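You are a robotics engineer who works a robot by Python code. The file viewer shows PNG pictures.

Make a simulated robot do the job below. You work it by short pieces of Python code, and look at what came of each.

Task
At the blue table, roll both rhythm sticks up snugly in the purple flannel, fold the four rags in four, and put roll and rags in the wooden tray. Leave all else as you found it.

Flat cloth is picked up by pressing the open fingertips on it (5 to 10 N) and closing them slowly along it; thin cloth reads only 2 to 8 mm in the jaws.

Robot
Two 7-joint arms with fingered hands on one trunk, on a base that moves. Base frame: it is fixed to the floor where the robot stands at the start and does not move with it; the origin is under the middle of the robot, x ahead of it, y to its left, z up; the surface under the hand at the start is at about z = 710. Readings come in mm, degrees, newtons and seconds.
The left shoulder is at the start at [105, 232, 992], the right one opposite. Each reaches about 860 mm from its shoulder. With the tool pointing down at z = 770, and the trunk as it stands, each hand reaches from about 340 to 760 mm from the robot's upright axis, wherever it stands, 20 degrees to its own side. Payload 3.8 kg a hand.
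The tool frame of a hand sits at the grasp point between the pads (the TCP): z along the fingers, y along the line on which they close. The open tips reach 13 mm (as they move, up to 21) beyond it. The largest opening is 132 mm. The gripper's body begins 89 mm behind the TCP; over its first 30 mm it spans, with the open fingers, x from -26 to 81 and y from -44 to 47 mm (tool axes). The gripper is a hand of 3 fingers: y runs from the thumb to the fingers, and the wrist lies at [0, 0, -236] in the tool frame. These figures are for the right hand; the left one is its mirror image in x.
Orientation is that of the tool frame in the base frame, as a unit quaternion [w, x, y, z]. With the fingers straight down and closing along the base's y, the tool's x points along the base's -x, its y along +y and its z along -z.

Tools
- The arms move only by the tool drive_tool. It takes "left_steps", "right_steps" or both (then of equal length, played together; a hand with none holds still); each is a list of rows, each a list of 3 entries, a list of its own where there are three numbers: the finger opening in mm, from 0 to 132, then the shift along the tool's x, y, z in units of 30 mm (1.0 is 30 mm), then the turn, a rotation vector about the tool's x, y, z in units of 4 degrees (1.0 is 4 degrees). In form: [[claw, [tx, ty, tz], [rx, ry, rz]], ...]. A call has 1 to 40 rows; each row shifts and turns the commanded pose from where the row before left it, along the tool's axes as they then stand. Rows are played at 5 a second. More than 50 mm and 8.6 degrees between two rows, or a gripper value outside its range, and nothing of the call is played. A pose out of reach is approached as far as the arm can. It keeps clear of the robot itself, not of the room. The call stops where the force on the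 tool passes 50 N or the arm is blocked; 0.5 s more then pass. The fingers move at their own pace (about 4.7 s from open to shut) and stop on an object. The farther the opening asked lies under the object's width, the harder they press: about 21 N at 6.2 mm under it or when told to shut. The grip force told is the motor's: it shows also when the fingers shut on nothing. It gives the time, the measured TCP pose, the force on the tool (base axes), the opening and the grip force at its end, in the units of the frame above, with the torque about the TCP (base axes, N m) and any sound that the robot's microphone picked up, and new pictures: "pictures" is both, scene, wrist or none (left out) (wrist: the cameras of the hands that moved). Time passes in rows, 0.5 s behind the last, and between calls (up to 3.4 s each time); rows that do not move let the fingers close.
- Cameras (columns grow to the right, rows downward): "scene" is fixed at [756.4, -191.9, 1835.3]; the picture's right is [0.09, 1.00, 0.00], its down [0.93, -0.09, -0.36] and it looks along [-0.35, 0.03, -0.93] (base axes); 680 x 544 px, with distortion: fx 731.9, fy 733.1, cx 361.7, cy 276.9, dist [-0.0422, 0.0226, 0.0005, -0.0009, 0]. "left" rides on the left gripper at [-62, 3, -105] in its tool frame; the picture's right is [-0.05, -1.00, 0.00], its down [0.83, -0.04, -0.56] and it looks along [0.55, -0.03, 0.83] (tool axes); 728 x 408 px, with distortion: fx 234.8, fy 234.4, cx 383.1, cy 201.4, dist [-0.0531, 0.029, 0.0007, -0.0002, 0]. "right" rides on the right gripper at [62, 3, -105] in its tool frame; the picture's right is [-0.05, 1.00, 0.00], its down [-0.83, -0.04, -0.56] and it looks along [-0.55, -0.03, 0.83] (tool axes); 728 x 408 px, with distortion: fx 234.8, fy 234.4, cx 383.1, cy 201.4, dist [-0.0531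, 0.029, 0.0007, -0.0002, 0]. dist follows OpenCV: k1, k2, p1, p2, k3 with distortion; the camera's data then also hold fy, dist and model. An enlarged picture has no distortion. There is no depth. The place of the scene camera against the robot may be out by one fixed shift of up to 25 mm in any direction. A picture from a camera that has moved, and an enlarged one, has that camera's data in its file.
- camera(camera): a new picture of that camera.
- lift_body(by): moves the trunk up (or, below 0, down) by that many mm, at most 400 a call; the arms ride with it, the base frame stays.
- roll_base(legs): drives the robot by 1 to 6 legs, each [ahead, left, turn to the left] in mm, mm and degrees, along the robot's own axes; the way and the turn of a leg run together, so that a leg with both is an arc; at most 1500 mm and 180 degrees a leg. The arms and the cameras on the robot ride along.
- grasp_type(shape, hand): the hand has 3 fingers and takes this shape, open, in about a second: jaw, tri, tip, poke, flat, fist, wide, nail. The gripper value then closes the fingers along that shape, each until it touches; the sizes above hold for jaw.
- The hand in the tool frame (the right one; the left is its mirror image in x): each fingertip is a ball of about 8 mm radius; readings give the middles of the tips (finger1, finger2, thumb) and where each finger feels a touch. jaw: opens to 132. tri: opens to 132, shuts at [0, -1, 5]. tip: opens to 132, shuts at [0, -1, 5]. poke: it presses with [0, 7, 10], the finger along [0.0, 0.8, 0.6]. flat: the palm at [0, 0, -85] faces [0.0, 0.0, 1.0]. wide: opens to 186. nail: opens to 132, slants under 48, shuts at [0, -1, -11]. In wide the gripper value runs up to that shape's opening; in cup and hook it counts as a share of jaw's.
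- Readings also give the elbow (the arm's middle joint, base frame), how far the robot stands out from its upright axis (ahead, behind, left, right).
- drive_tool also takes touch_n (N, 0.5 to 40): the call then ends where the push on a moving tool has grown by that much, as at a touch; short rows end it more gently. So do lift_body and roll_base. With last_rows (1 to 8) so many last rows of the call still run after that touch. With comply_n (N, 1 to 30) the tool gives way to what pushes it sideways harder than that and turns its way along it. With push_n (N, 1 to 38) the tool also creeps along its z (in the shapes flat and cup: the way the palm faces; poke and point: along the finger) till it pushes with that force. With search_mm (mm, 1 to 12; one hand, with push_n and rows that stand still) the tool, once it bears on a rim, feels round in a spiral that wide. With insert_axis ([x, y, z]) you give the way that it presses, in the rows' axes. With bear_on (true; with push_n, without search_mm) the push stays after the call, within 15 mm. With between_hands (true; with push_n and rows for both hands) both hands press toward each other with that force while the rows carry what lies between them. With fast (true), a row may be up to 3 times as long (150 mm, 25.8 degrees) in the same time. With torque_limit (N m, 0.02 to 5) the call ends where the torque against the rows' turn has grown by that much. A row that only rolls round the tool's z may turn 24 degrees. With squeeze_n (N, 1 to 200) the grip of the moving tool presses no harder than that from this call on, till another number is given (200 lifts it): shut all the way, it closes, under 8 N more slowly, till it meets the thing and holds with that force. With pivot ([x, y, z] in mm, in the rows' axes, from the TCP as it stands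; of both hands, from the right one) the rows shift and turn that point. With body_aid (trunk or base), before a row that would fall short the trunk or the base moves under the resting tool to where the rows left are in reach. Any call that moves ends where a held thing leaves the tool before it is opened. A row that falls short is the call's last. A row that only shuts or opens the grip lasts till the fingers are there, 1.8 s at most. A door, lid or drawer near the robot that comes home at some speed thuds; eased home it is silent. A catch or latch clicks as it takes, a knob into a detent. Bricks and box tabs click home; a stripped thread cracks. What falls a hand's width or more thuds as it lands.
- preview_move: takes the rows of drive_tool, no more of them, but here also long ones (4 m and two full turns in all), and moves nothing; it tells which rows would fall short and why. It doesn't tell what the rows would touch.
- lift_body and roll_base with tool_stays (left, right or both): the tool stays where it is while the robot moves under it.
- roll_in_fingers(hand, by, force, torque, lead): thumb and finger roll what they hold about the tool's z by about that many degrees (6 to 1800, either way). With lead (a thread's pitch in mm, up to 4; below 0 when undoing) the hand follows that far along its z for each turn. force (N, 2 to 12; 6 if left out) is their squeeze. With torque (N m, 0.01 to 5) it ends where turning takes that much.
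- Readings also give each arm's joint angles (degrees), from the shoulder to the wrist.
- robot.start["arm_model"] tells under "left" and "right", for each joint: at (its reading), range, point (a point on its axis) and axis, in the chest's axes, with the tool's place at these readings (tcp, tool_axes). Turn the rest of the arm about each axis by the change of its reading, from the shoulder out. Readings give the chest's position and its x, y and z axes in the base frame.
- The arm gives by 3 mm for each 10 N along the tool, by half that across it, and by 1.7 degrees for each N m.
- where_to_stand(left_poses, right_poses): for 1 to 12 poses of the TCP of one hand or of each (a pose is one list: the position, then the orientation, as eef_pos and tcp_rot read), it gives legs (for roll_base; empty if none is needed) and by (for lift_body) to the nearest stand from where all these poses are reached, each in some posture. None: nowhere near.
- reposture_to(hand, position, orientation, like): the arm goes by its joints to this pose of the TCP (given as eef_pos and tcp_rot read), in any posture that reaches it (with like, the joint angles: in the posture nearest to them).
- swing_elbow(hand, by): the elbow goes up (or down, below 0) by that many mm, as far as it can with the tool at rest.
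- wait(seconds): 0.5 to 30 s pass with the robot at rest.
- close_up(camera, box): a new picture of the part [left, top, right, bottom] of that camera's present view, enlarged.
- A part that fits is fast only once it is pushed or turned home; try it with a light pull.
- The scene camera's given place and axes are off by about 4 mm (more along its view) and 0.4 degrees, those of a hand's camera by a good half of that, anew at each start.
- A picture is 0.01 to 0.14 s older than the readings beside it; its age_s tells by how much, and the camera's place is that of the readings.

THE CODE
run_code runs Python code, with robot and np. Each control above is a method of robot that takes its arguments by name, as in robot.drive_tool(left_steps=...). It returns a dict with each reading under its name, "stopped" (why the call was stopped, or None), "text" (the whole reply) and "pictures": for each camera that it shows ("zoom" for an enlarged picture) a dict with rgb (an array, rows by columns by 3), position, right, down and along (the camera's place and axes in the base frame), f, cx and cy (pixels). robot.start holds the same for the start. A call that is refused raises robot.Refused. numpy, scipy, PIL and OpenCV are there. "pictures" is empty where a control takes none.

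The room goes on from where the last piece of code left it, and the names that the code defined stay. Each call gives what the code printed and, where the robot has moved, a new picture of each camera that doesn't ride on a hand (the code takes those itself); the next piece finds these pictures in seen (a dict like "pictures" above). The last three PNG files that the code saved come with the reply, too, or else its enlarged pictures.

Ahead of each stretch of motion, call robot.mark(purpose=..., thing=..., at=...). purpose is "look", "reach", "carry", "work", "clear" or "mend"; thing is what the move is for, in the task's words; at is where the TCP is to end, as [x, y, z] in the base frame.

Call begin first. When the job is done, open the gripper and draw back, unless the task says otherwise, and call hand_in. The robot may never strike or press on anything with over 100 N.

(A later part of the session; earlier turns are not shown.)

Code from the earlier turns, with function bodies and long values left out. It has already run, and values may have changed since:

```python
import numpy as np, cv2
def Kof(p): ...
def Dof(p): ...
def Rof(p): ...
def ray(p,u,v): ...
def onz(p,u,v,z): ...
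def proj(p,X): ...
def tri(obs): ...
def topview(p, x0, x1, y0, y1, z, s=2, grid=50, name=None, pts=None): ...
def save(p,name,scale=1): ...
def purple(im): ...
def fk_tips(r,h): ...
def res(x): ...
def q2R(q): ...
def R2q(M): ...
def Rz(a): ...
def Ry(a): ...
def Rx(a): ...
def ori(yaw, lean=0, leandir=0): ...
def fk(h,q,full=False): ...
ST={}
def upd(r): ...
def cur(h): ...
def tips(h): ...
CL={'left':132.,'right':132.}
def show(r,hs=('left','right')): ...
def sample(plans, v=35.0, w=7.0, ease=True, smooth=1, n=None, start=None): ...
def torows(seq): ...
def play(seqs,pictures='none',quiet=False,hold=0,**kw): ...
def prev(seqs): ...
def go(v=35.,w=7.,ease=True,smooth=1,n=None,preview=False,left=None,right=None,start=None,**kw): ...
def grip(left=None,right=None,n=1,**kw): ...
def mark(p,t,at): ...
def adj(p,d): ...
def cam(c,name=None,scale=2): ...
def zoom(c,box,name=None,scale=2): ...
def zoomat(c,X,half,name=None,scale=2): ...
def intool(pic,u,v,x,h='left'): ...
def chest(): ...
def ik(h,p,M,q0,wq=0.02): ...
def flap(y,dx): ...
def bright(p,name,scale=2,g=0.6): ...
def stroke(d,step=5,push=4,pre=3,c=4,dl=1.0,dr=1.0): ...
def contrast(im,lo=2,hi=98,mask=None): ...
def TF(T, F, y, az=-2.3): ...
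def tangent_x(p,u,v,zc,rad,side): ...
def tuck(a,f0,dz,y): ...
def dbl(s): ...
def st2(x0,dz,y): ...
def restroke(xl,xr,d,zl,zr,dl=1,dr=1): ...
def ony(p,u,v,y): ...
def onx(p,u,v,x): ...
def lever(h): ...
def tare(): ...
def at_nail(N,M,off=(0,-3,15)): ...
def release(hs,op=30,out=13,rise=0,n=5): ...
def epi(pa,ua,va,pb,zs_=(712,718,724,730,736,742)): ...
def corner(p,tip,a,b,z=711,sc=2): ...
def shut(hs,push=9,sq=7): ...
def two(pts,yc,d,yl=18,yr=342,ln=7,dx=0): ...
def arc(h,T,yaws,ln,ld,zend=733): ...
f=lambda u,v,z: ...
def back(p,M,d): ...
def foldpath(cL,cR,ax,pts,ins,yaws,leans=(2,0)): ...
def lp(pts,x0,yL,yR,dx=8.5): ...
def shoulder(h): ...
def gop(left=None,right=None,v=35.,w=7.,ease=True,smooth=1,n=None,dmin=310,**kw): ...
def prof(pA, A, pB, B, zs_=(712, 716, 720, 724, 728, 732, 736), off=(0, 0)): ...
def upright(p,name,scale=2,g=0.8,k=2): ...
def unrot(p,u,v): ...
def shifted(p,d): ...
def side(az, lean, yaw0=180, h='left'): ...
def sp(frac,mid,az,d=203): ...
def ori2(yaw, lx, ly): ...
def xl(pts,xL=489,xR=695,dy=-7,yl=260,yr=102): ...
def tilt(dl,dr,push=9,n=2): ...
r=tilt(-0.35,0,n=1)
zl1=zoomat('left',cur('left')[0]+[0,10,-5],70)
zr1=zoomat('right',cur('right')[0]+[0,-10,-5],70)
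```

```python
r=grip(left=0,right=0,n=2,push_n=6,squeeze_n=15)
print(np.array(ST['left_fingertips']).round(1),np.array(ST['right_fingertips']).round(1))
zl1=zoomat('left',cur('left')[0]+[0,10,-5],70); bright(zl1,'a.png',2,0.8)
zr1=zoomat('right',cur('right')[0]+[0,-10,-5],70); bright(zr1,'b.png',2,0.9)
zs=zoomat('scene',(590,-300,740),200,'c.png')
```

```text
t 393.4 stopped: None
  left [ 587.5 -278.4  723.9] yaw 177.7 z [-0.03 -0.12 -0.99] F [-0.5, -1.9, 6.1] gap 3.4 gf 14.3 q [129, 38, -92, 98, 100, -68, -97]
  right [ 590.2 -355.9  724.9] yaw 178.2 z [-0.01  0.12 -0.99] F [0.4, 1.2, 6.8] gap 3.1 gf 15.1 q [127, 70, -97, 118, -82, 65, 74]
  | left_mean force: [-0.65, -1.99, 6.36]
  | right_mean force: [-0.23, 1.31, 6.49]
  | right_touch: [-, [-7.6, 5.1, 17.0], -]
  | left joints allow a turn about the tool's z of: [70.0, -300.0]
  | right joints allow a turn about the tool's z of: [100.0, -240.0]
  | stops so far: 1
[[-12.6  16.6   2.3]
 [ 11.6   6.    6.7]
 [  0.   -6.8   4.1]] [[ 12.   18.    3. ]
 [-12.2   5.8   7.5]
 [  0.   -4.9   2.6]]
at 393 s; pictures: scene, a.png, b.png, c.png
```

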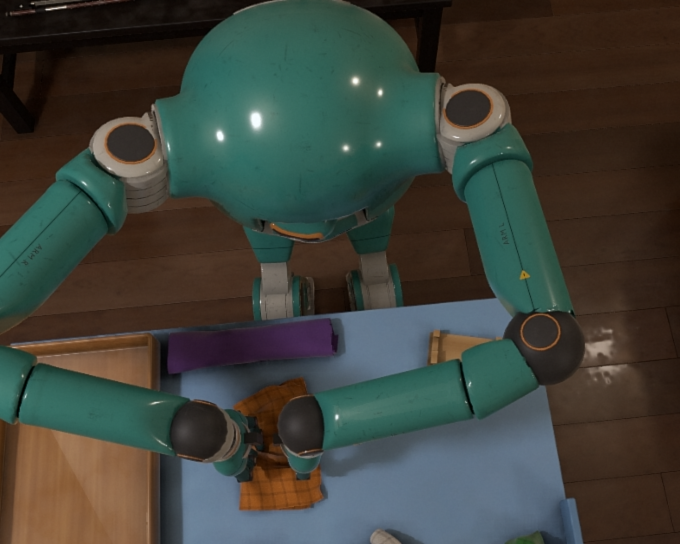

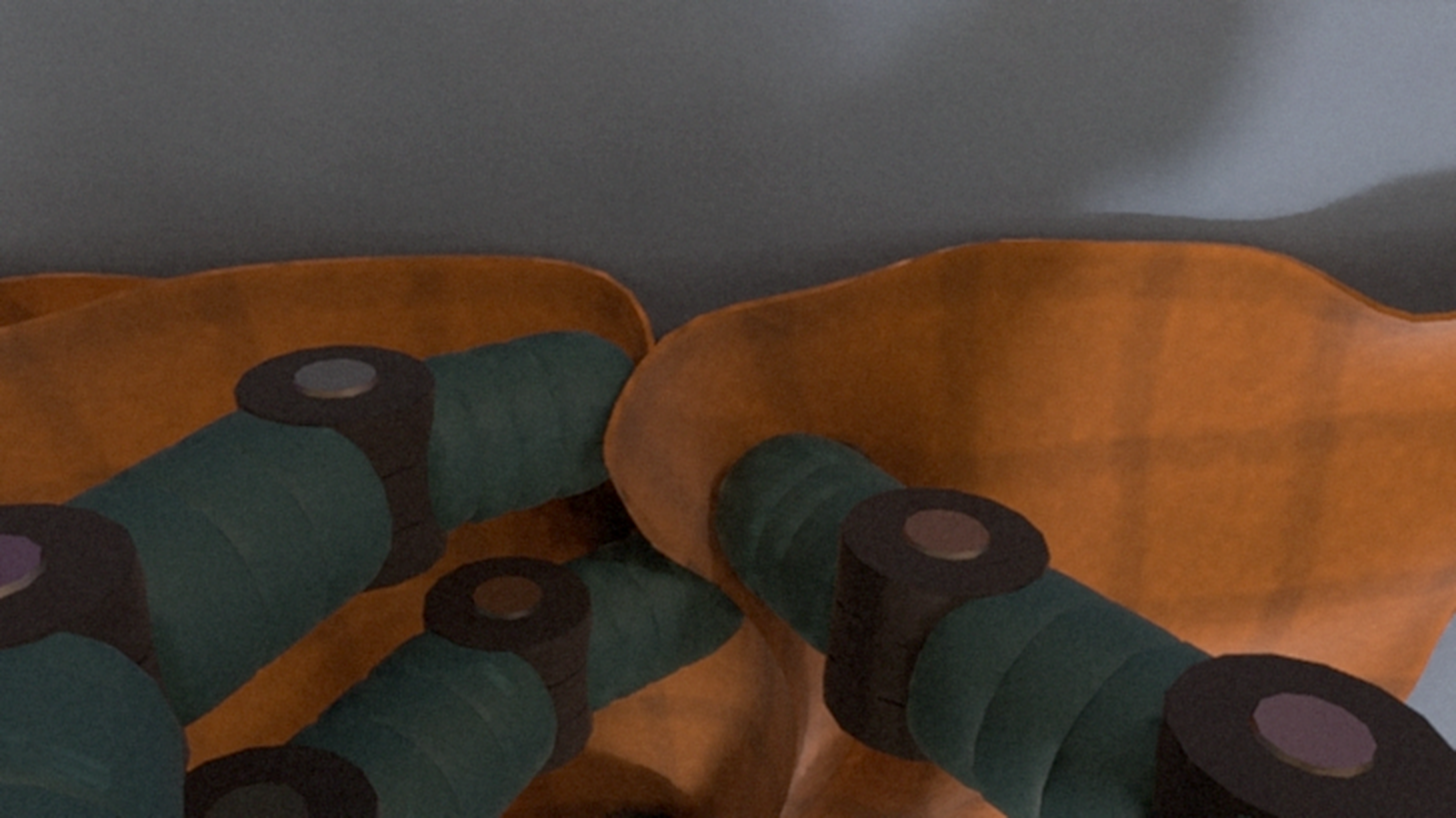

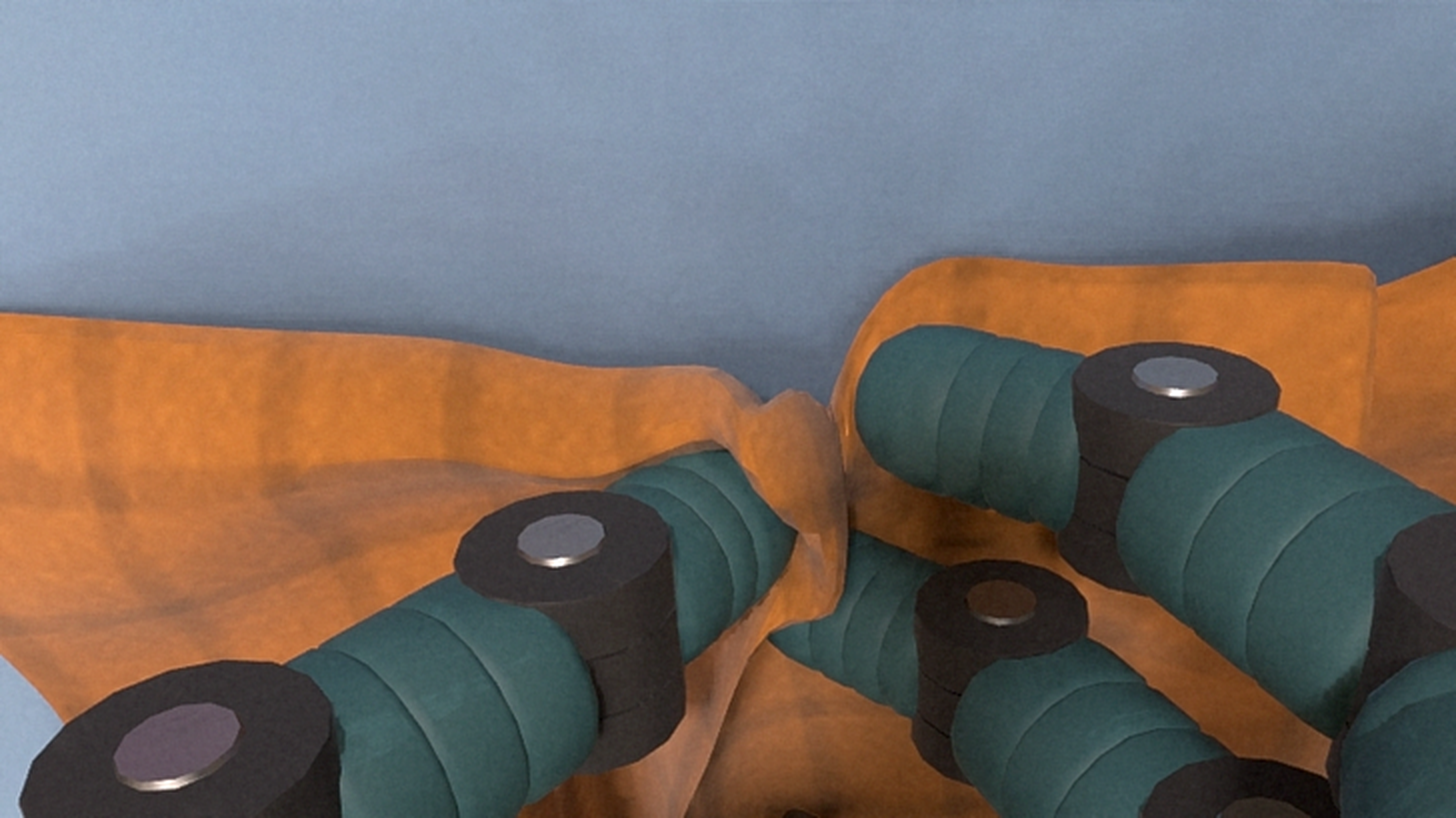

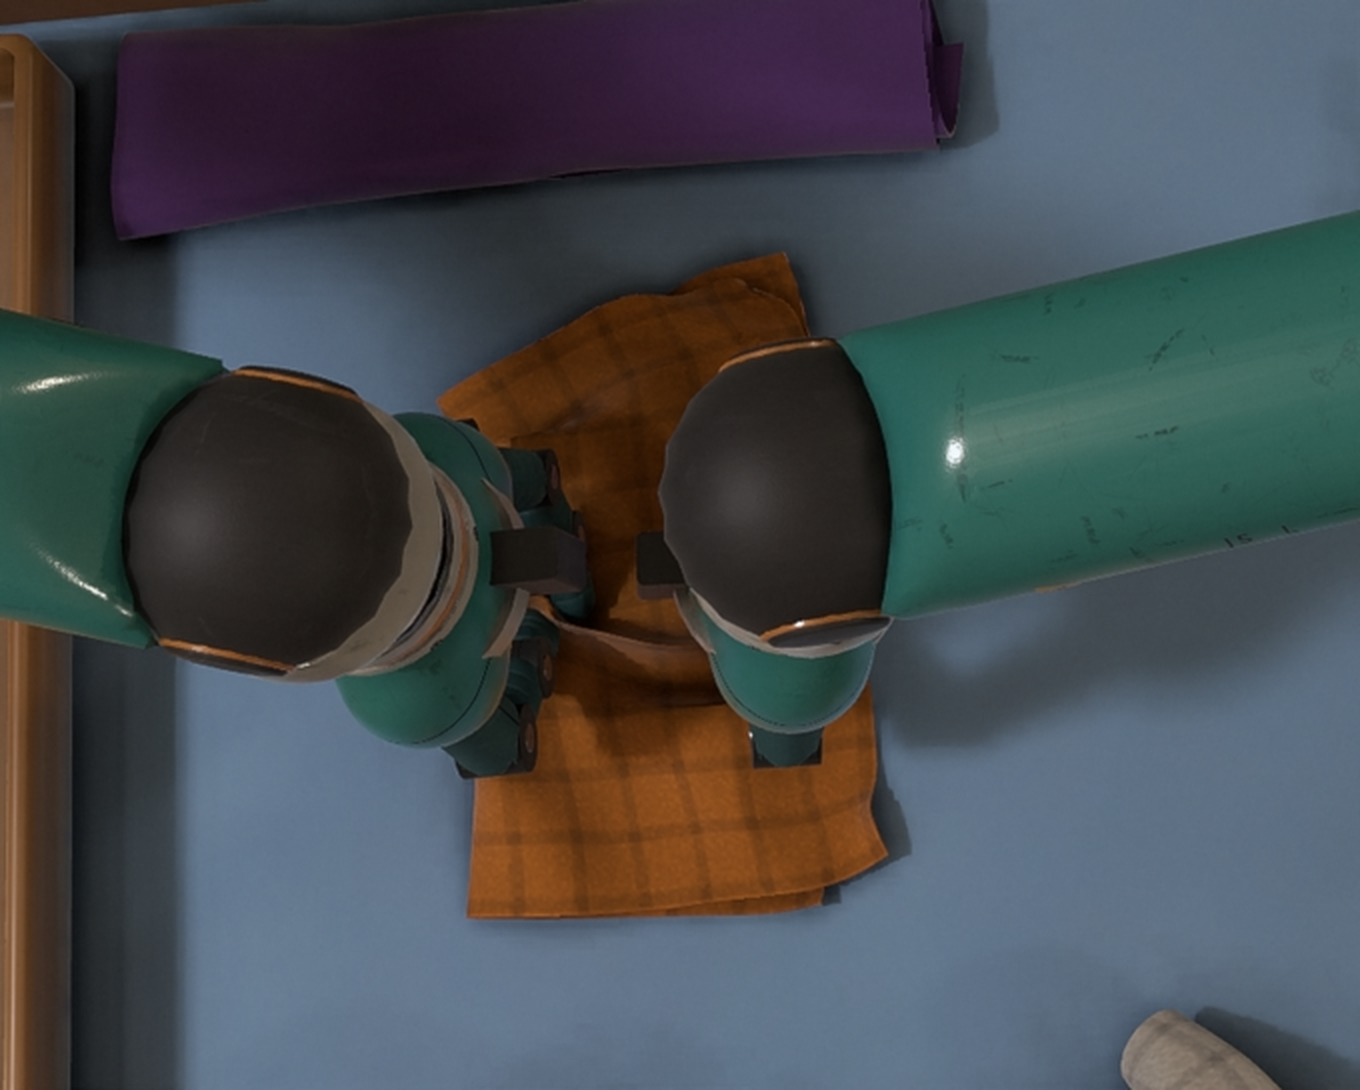

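```python
def tw(pts,d=82,ln=7,yaw=178,dx=2):
    return dict(left=[((x-dx/2,y+d/2,z),ori2(yaw,lx,-ln),0,v) for x,y,z,lx,v in pts],right=[((x+dx/2,y-d/2,z+1),ori2(yaw,lx,ln),0,v) for x,y,z,lx,v in pts])
mark('work','orange rag (second fold)',(610,-240,858))
r=gop(**tw([(589,-317,745,-1,10),(590,-317,835,0,20),(610,-281,858,0,24)]))
pl=cam('left'); bright(pl,'a.png',2,0.8); pr=cam('right','b.png'); zs=zoomat('scene',(610,-281,800),150,'c.png')
```

```text
t 396.0 stopped: None
  left [ 608.4 -240.8  855. ] yaw 178.2 z [-0.01 -0.13 -0.99] F [-1.4, -6.7, -0.1] gap 0.5 gf 15.2 q [139, 48, -85, 98, 111, -80, -103]
  right [ 610.6 -321.4  855.8] yaw 177.8 z [-0.    0.12 -0.99] F [0.8, 5.4, -0.2] gap 0.2 gf 14.8 q [140, 67, -90, 109, -68, 79, 72]
  | left joints allow a turn about the tool's z of: [70.0, -290.0]
  | right joints allow a turn about the tool's z of: [110.0, -250.0]
  | stops so far: 1
  err left [-0.6 -0.8 -3. ] 0.5
  err right [-0.4  0.6 -3.2] 0.2
at 396 s; pictures: scene, a.png, b.png, c.png
```

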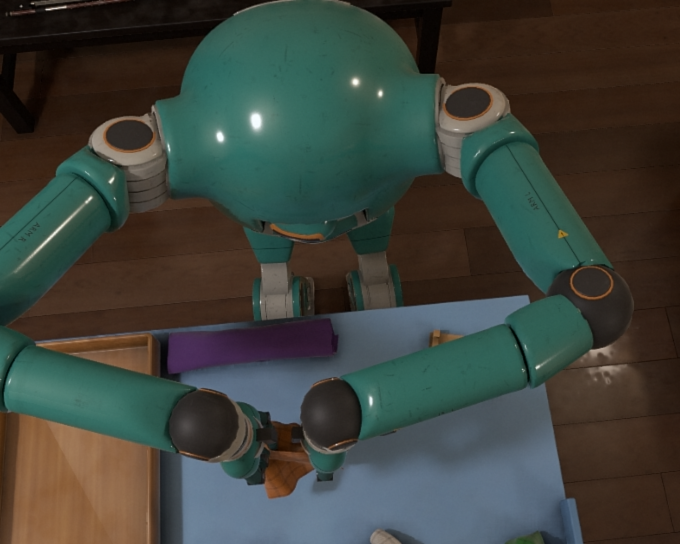

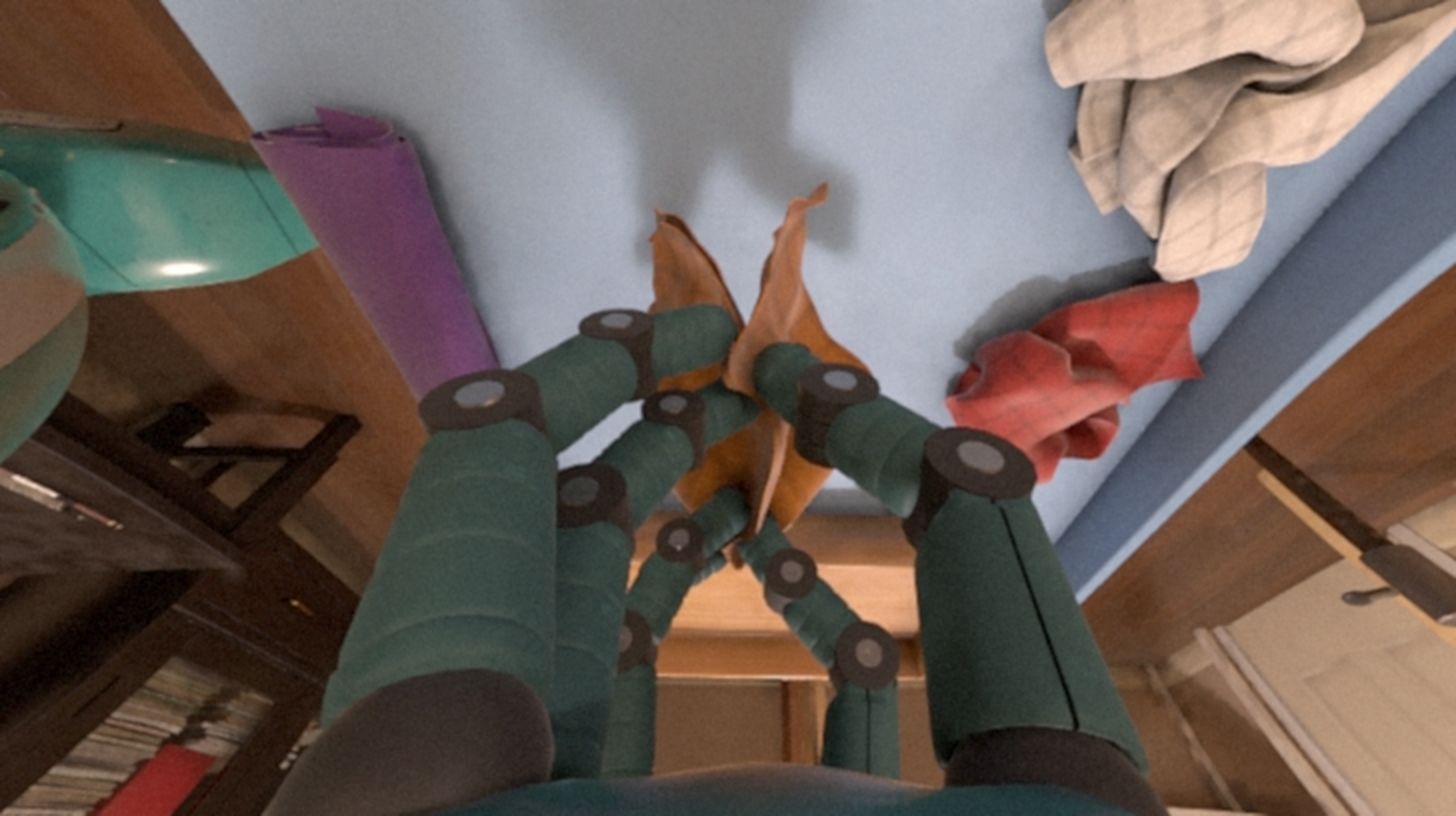

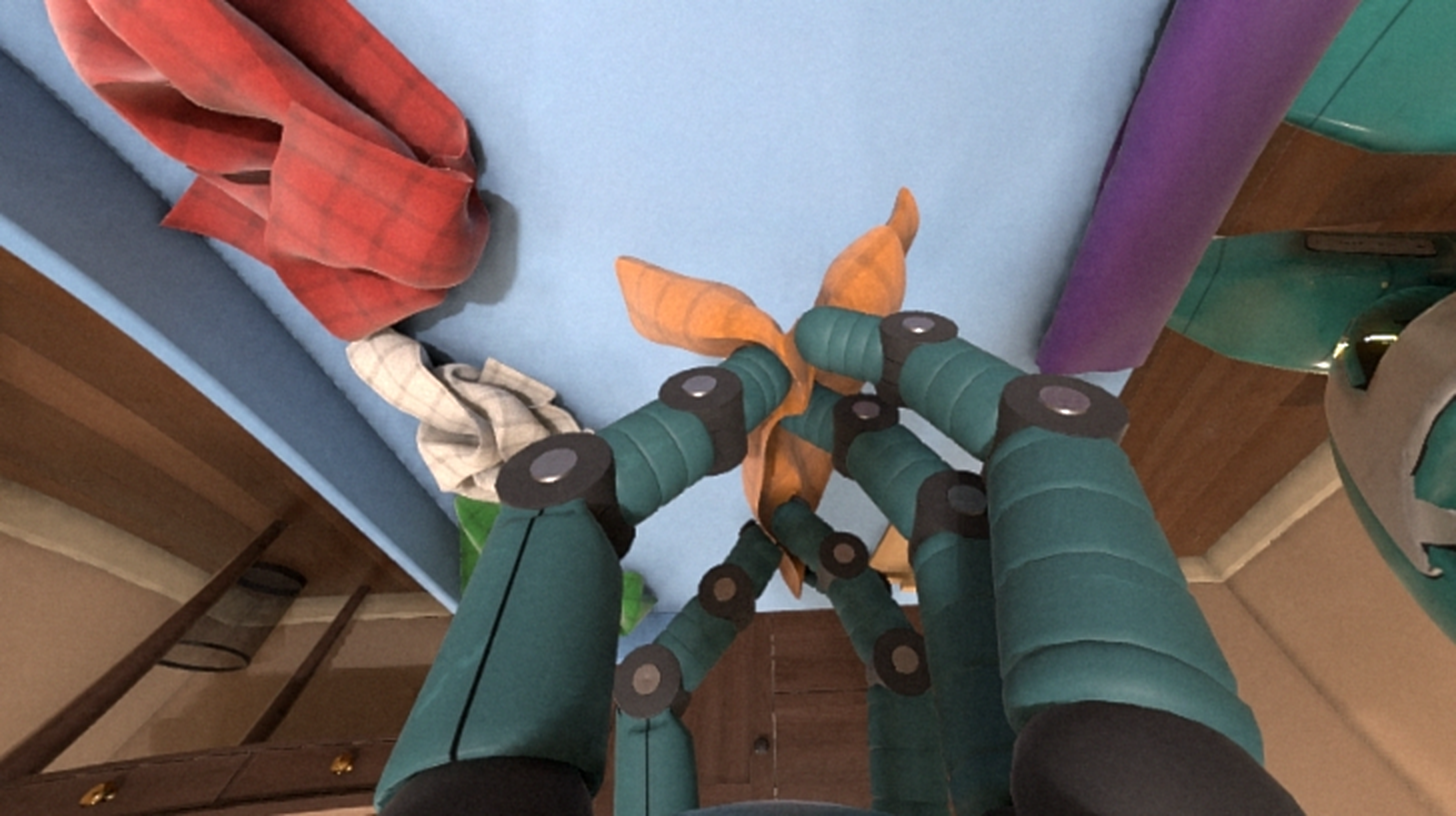

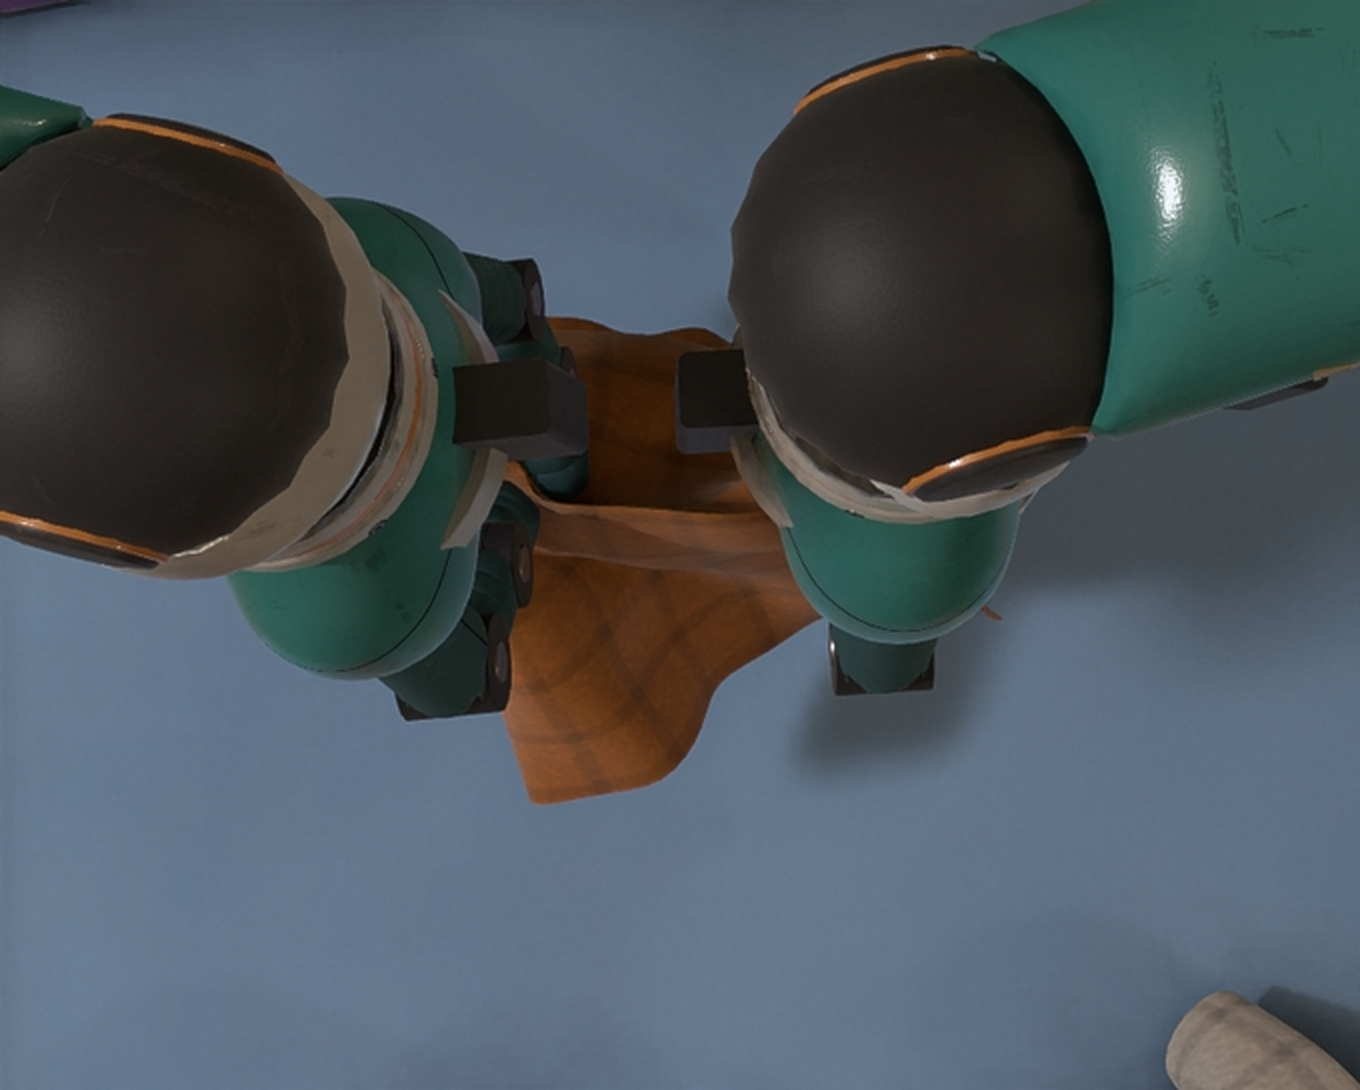

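```python
mark('work','orange rag (second fold, lay it down)',(645,-112,835))
r=gop(**tw([(635,-200,856,15,28),(645,-152,835,30,20)],d=79),w=6)
pl=cam('left'); bright(pl,'a.png',2,0.8); pr=cam('right','b.png'); zs=zoomat('scene',(660,-150,780),150,'c.png')
```

```text
t 398.2 stopped: None
  left [ 643.8 -112.7  835.5] yaw 178.8 z [ 0.49 -0.11 -0.86] F [-1.8, -7.6, -0.6] gap 0.4 gf 15.1 q [137, 72, -92, 130, 74, -70, -90]
  right [ 646.2 -191.5  835.9] yaw 176.0 z [ 0.5   0.11 -0.86] F [0.7, 6.0, 0.5] gap 0.0 gf 14.9 q [145, 46, -96, 114, -103, 71, 106]
  | left joints allow a turn about the tool's z of: [80.0, -270.0]
  | right joints allow a turn about the tool's z of: [70.0, -280.0]
  | stops so far: 1
at 399 s; pictures: scene, a.png, b.png, c.png
```

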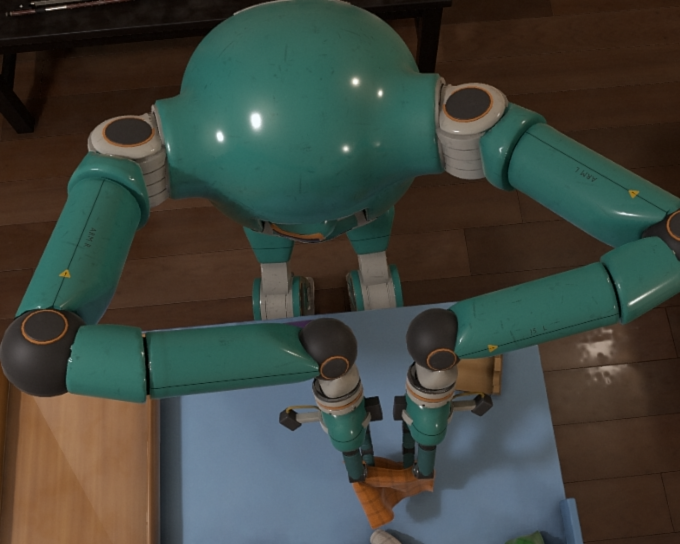

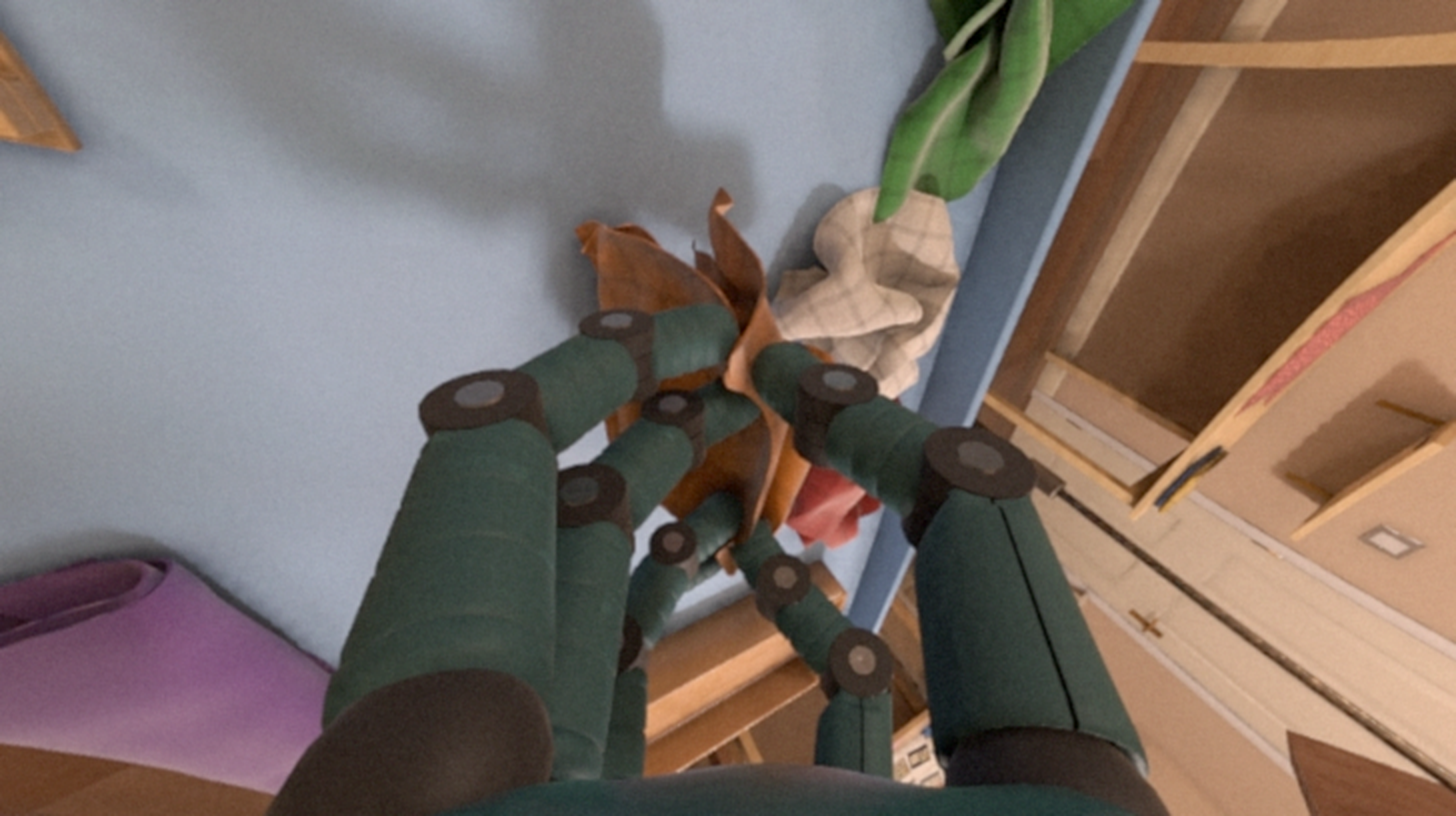

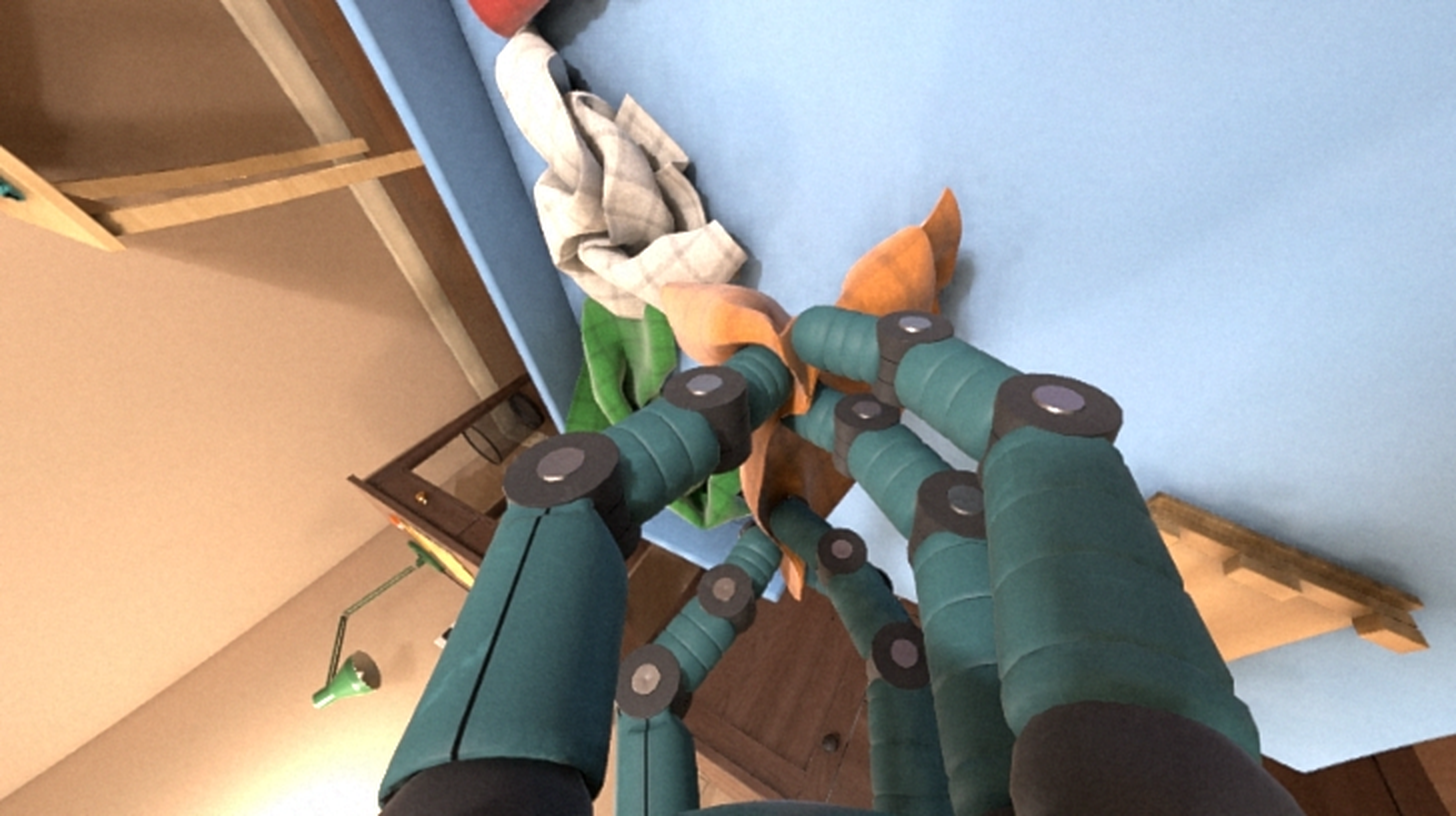

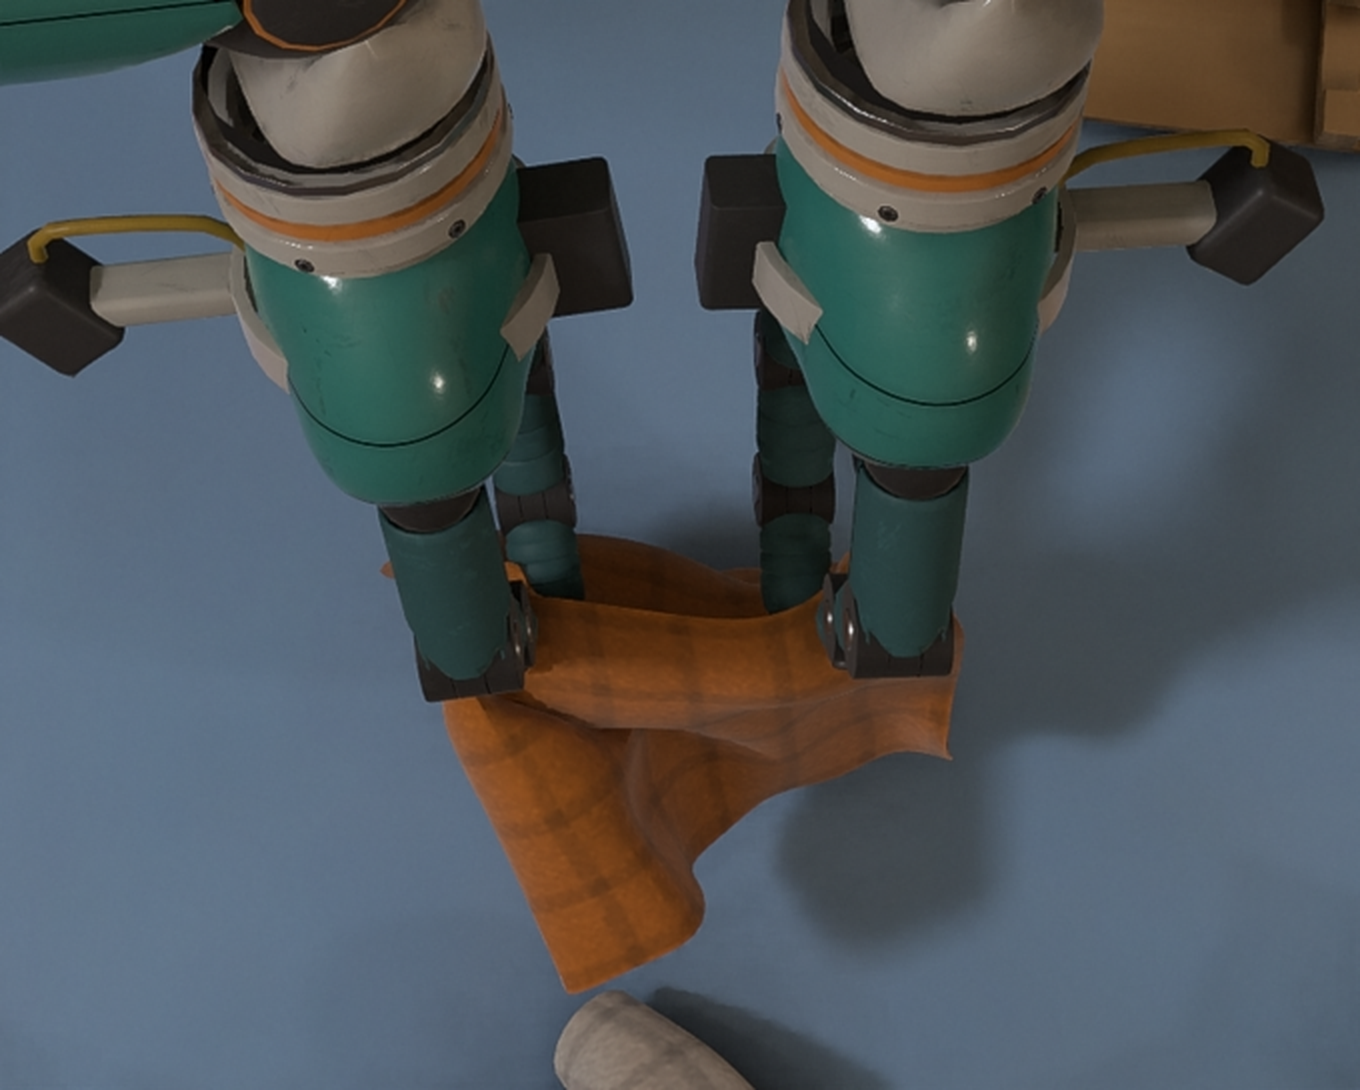

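```python
mark('work','orange rag (second fold, lay it down)',(523,-114,732))
r=gop(**tw([(628,-152,810,30,14),(588,-152,785,28,16),(546,-152,752,20,16),(524,-152,732,12,12)],d=75),w=6)
pl=cam('left'); bright(pl,'a.png',2,0.8); pr=cam('right','b.png'); zs=zoomat('scene',(570,-150,730),130,'c.png')
```

```text
NOT PLAYED: wrist near shoulder left [359. 353. 345. 336. 326. 315. 307. 303. 300. 297. 300. 305. 306.]
Traceback (most recent call last):
  File "code192", line 3, in <module>
    r=gop(**tw([(628,-152,810,30,14),(588,-152,785,28,16),(546,-152,752,20,16),(524,-152,732,12,12)],d=75),w=6)
  File "code136", line 9, in gop
    if d[1:].min()<min(dmin,d[0]-0.5): print('NOT PLAYED: wrist near shoulder',h,d.round()); raise SystemExit
                                                                                             ^^^^^^^^^^^^^^^^
SystemExit
at 399 s; pictures: none, as the robot has not moved
```

```python
r=gop(**tw([(630,-154,810,29,14),(594,-156,786,23,16),(552,-158,753,14,16),(530,-158,731,7,12)],d=75),w=6)
pl=cam('left'); bright(pl,'a.png',2,0.8); pr=cam('right','b.png'); zs=zoomat('scene',(570,-150,730),130,'c.png')
```

```text
t 401.8 stopped: None
  left [ 530.8 -120.4  731.5] yaw 179.1 z [ 0.13 -0.12 -0.98] F [-0.9, -4.5, 1.9] gap 0.0 gf 15.0 q [128, 68, -95, 135, 82, -66, -85]
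  right [ 532.3 -196.1  733.3] yaw 177.4 z [ 0.12  0.12 -0.98] F [1.3, 3.6, 2.9] gap 0.0 gf 15.3 q [134, 44, -96, 120, -94, 65, 109]
  | left joints allow a turn about the tool's z of: [80.0, -260.0]
  | right joints allow a turn about the tool's z of: [60.0, -280.0]
  | stops so far: 1
  err left [1.8 0.1 0.5] 0.7
  err right [ 1.3 -0.6  1.3] 0.3
at 402 s; pictures: scene, a.png, b.png, c.png
```

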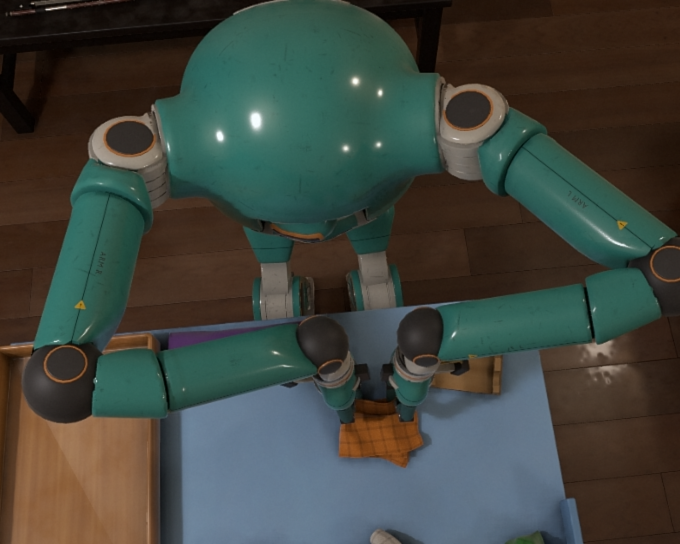

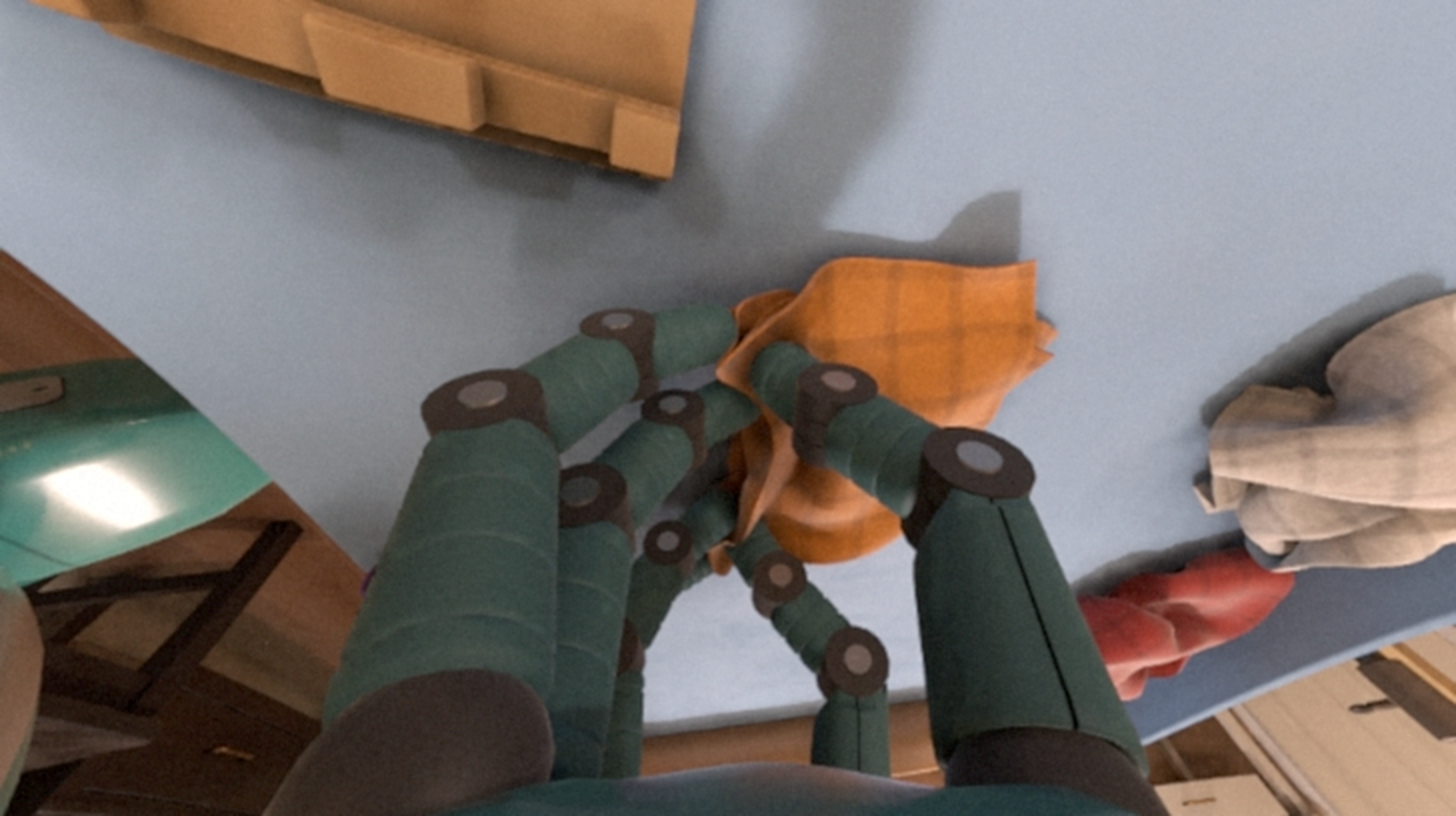

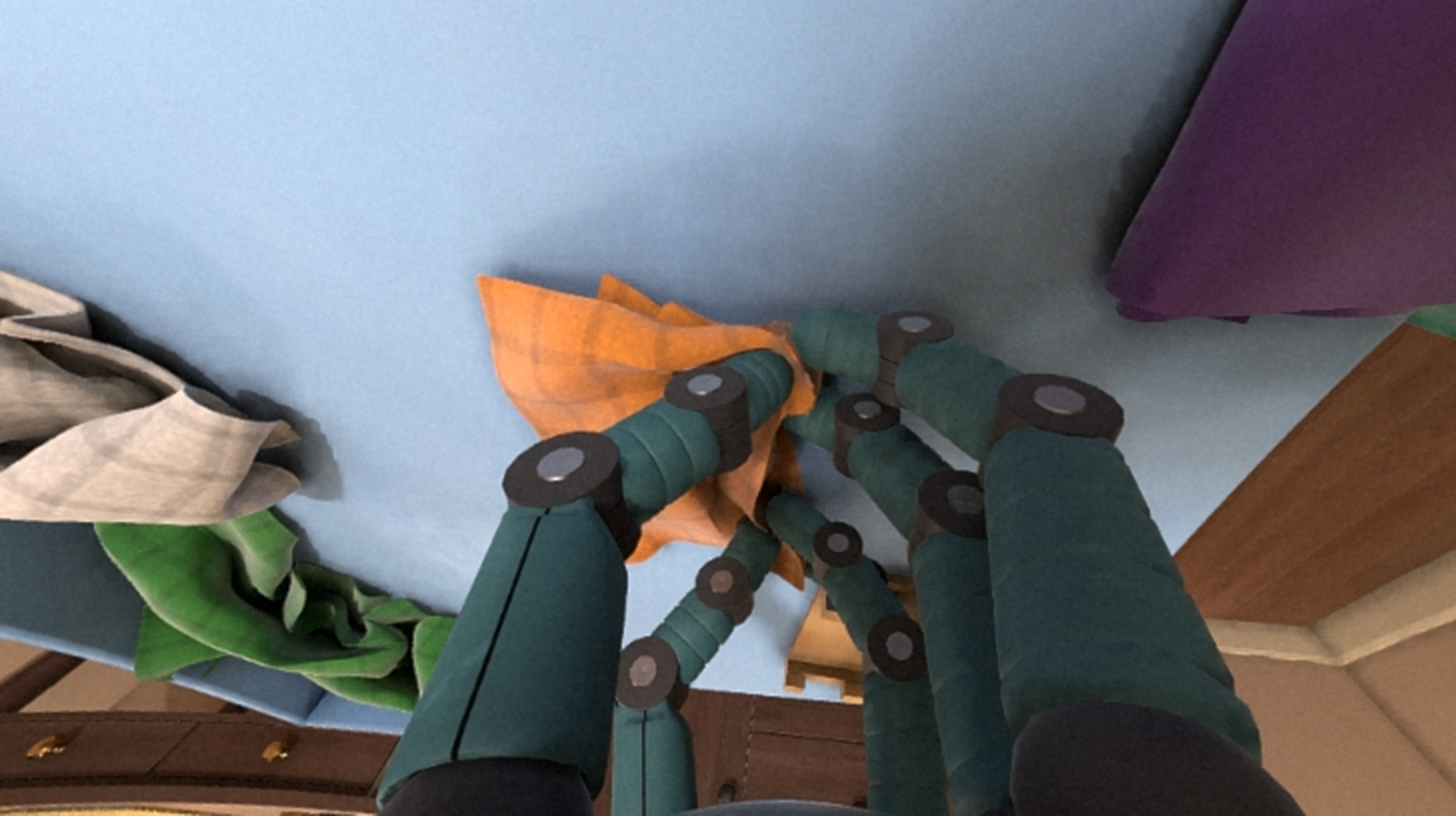

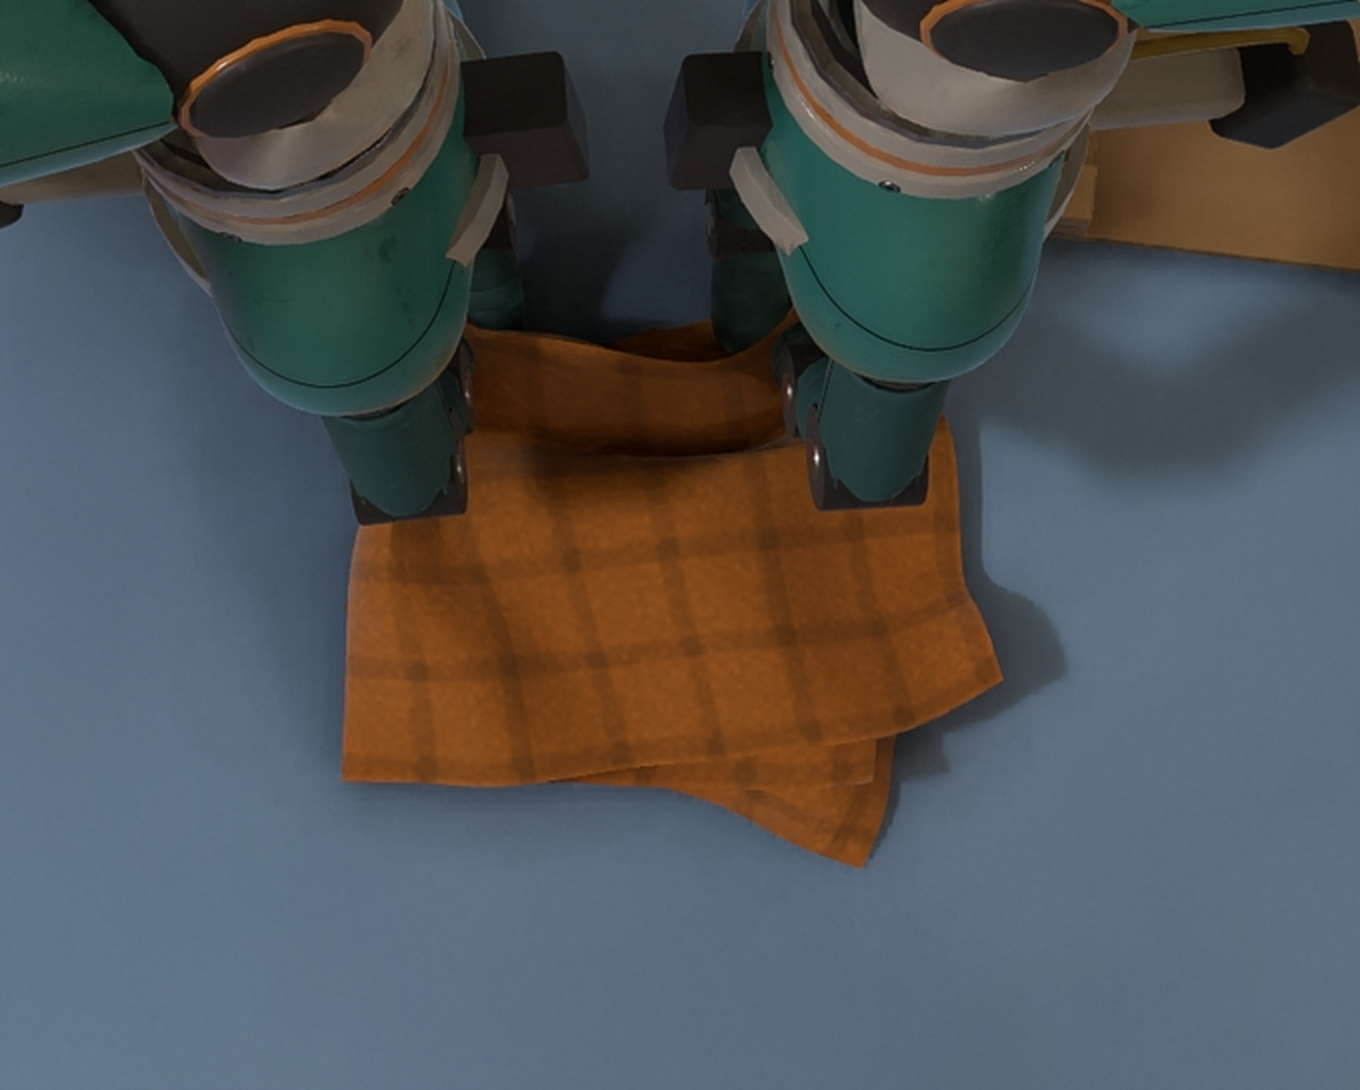

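```python
P_h3=pl;P_h4=pr
mark('clear','orange rag (let go, folded in four)',(560,-90,830))
pL,ML=cur('left'); pR,MR=cur('right')
L=[(pL+[-10,0,2],ML,24,3),(pL+[-12,2,40],ori2(179,4,-7),24,16),((545,-90,830),ori2(185,0,-7),24,26),((560,-70,870),ori2(190,0,-7),24,26)]
R=[(pR+[-10,0,2],MR,24,3),(pR+[-12,-2,40],ori2(178,4,7),24,16),((590,-260,820),ori2(172,4,5),24,30),((700,-350,830),ori2(160,4,0),24,34)]
r=gop(left=L,right=R,w=7)
pl=cam('left'); bright(pl,'a.png',2,0.8); pr=cam('right','b.png'); zs=zoomat('scene',(570,-150,730),130,'c.png')
```

```text
t 405.4 stopped: None
  left [560.2 -68.4 869.8] yaw -170.2 z [-0.   -0.12 -0.99] F [-0.3, -0.7, -0.2] gap 24.6 gf 0.0 q [140, 80, -86, 121, 114, -82, -100]
  right [ 699.  -352.   828.5] yaw 160.1 z [ 0.06  0.   -1.  ] F [-0.2, -0.5, 0.3] gap 23.8 gf 0.0 q [136, 60, -93, 92, -75, 82, 79]
  | left joints allow a turn about the tool's z of: [70.0, -280.0]
  | right joints allow a turn about the tool's z of: [90.0, -250.0]
  | stops so far: 1
  err left [ 0.2  1.6 -0.2] 0.3
  err right [-1.  -2.  -1.5] 0.4
at 405 s; pictures: scene, a.png, b.png, c.png
```

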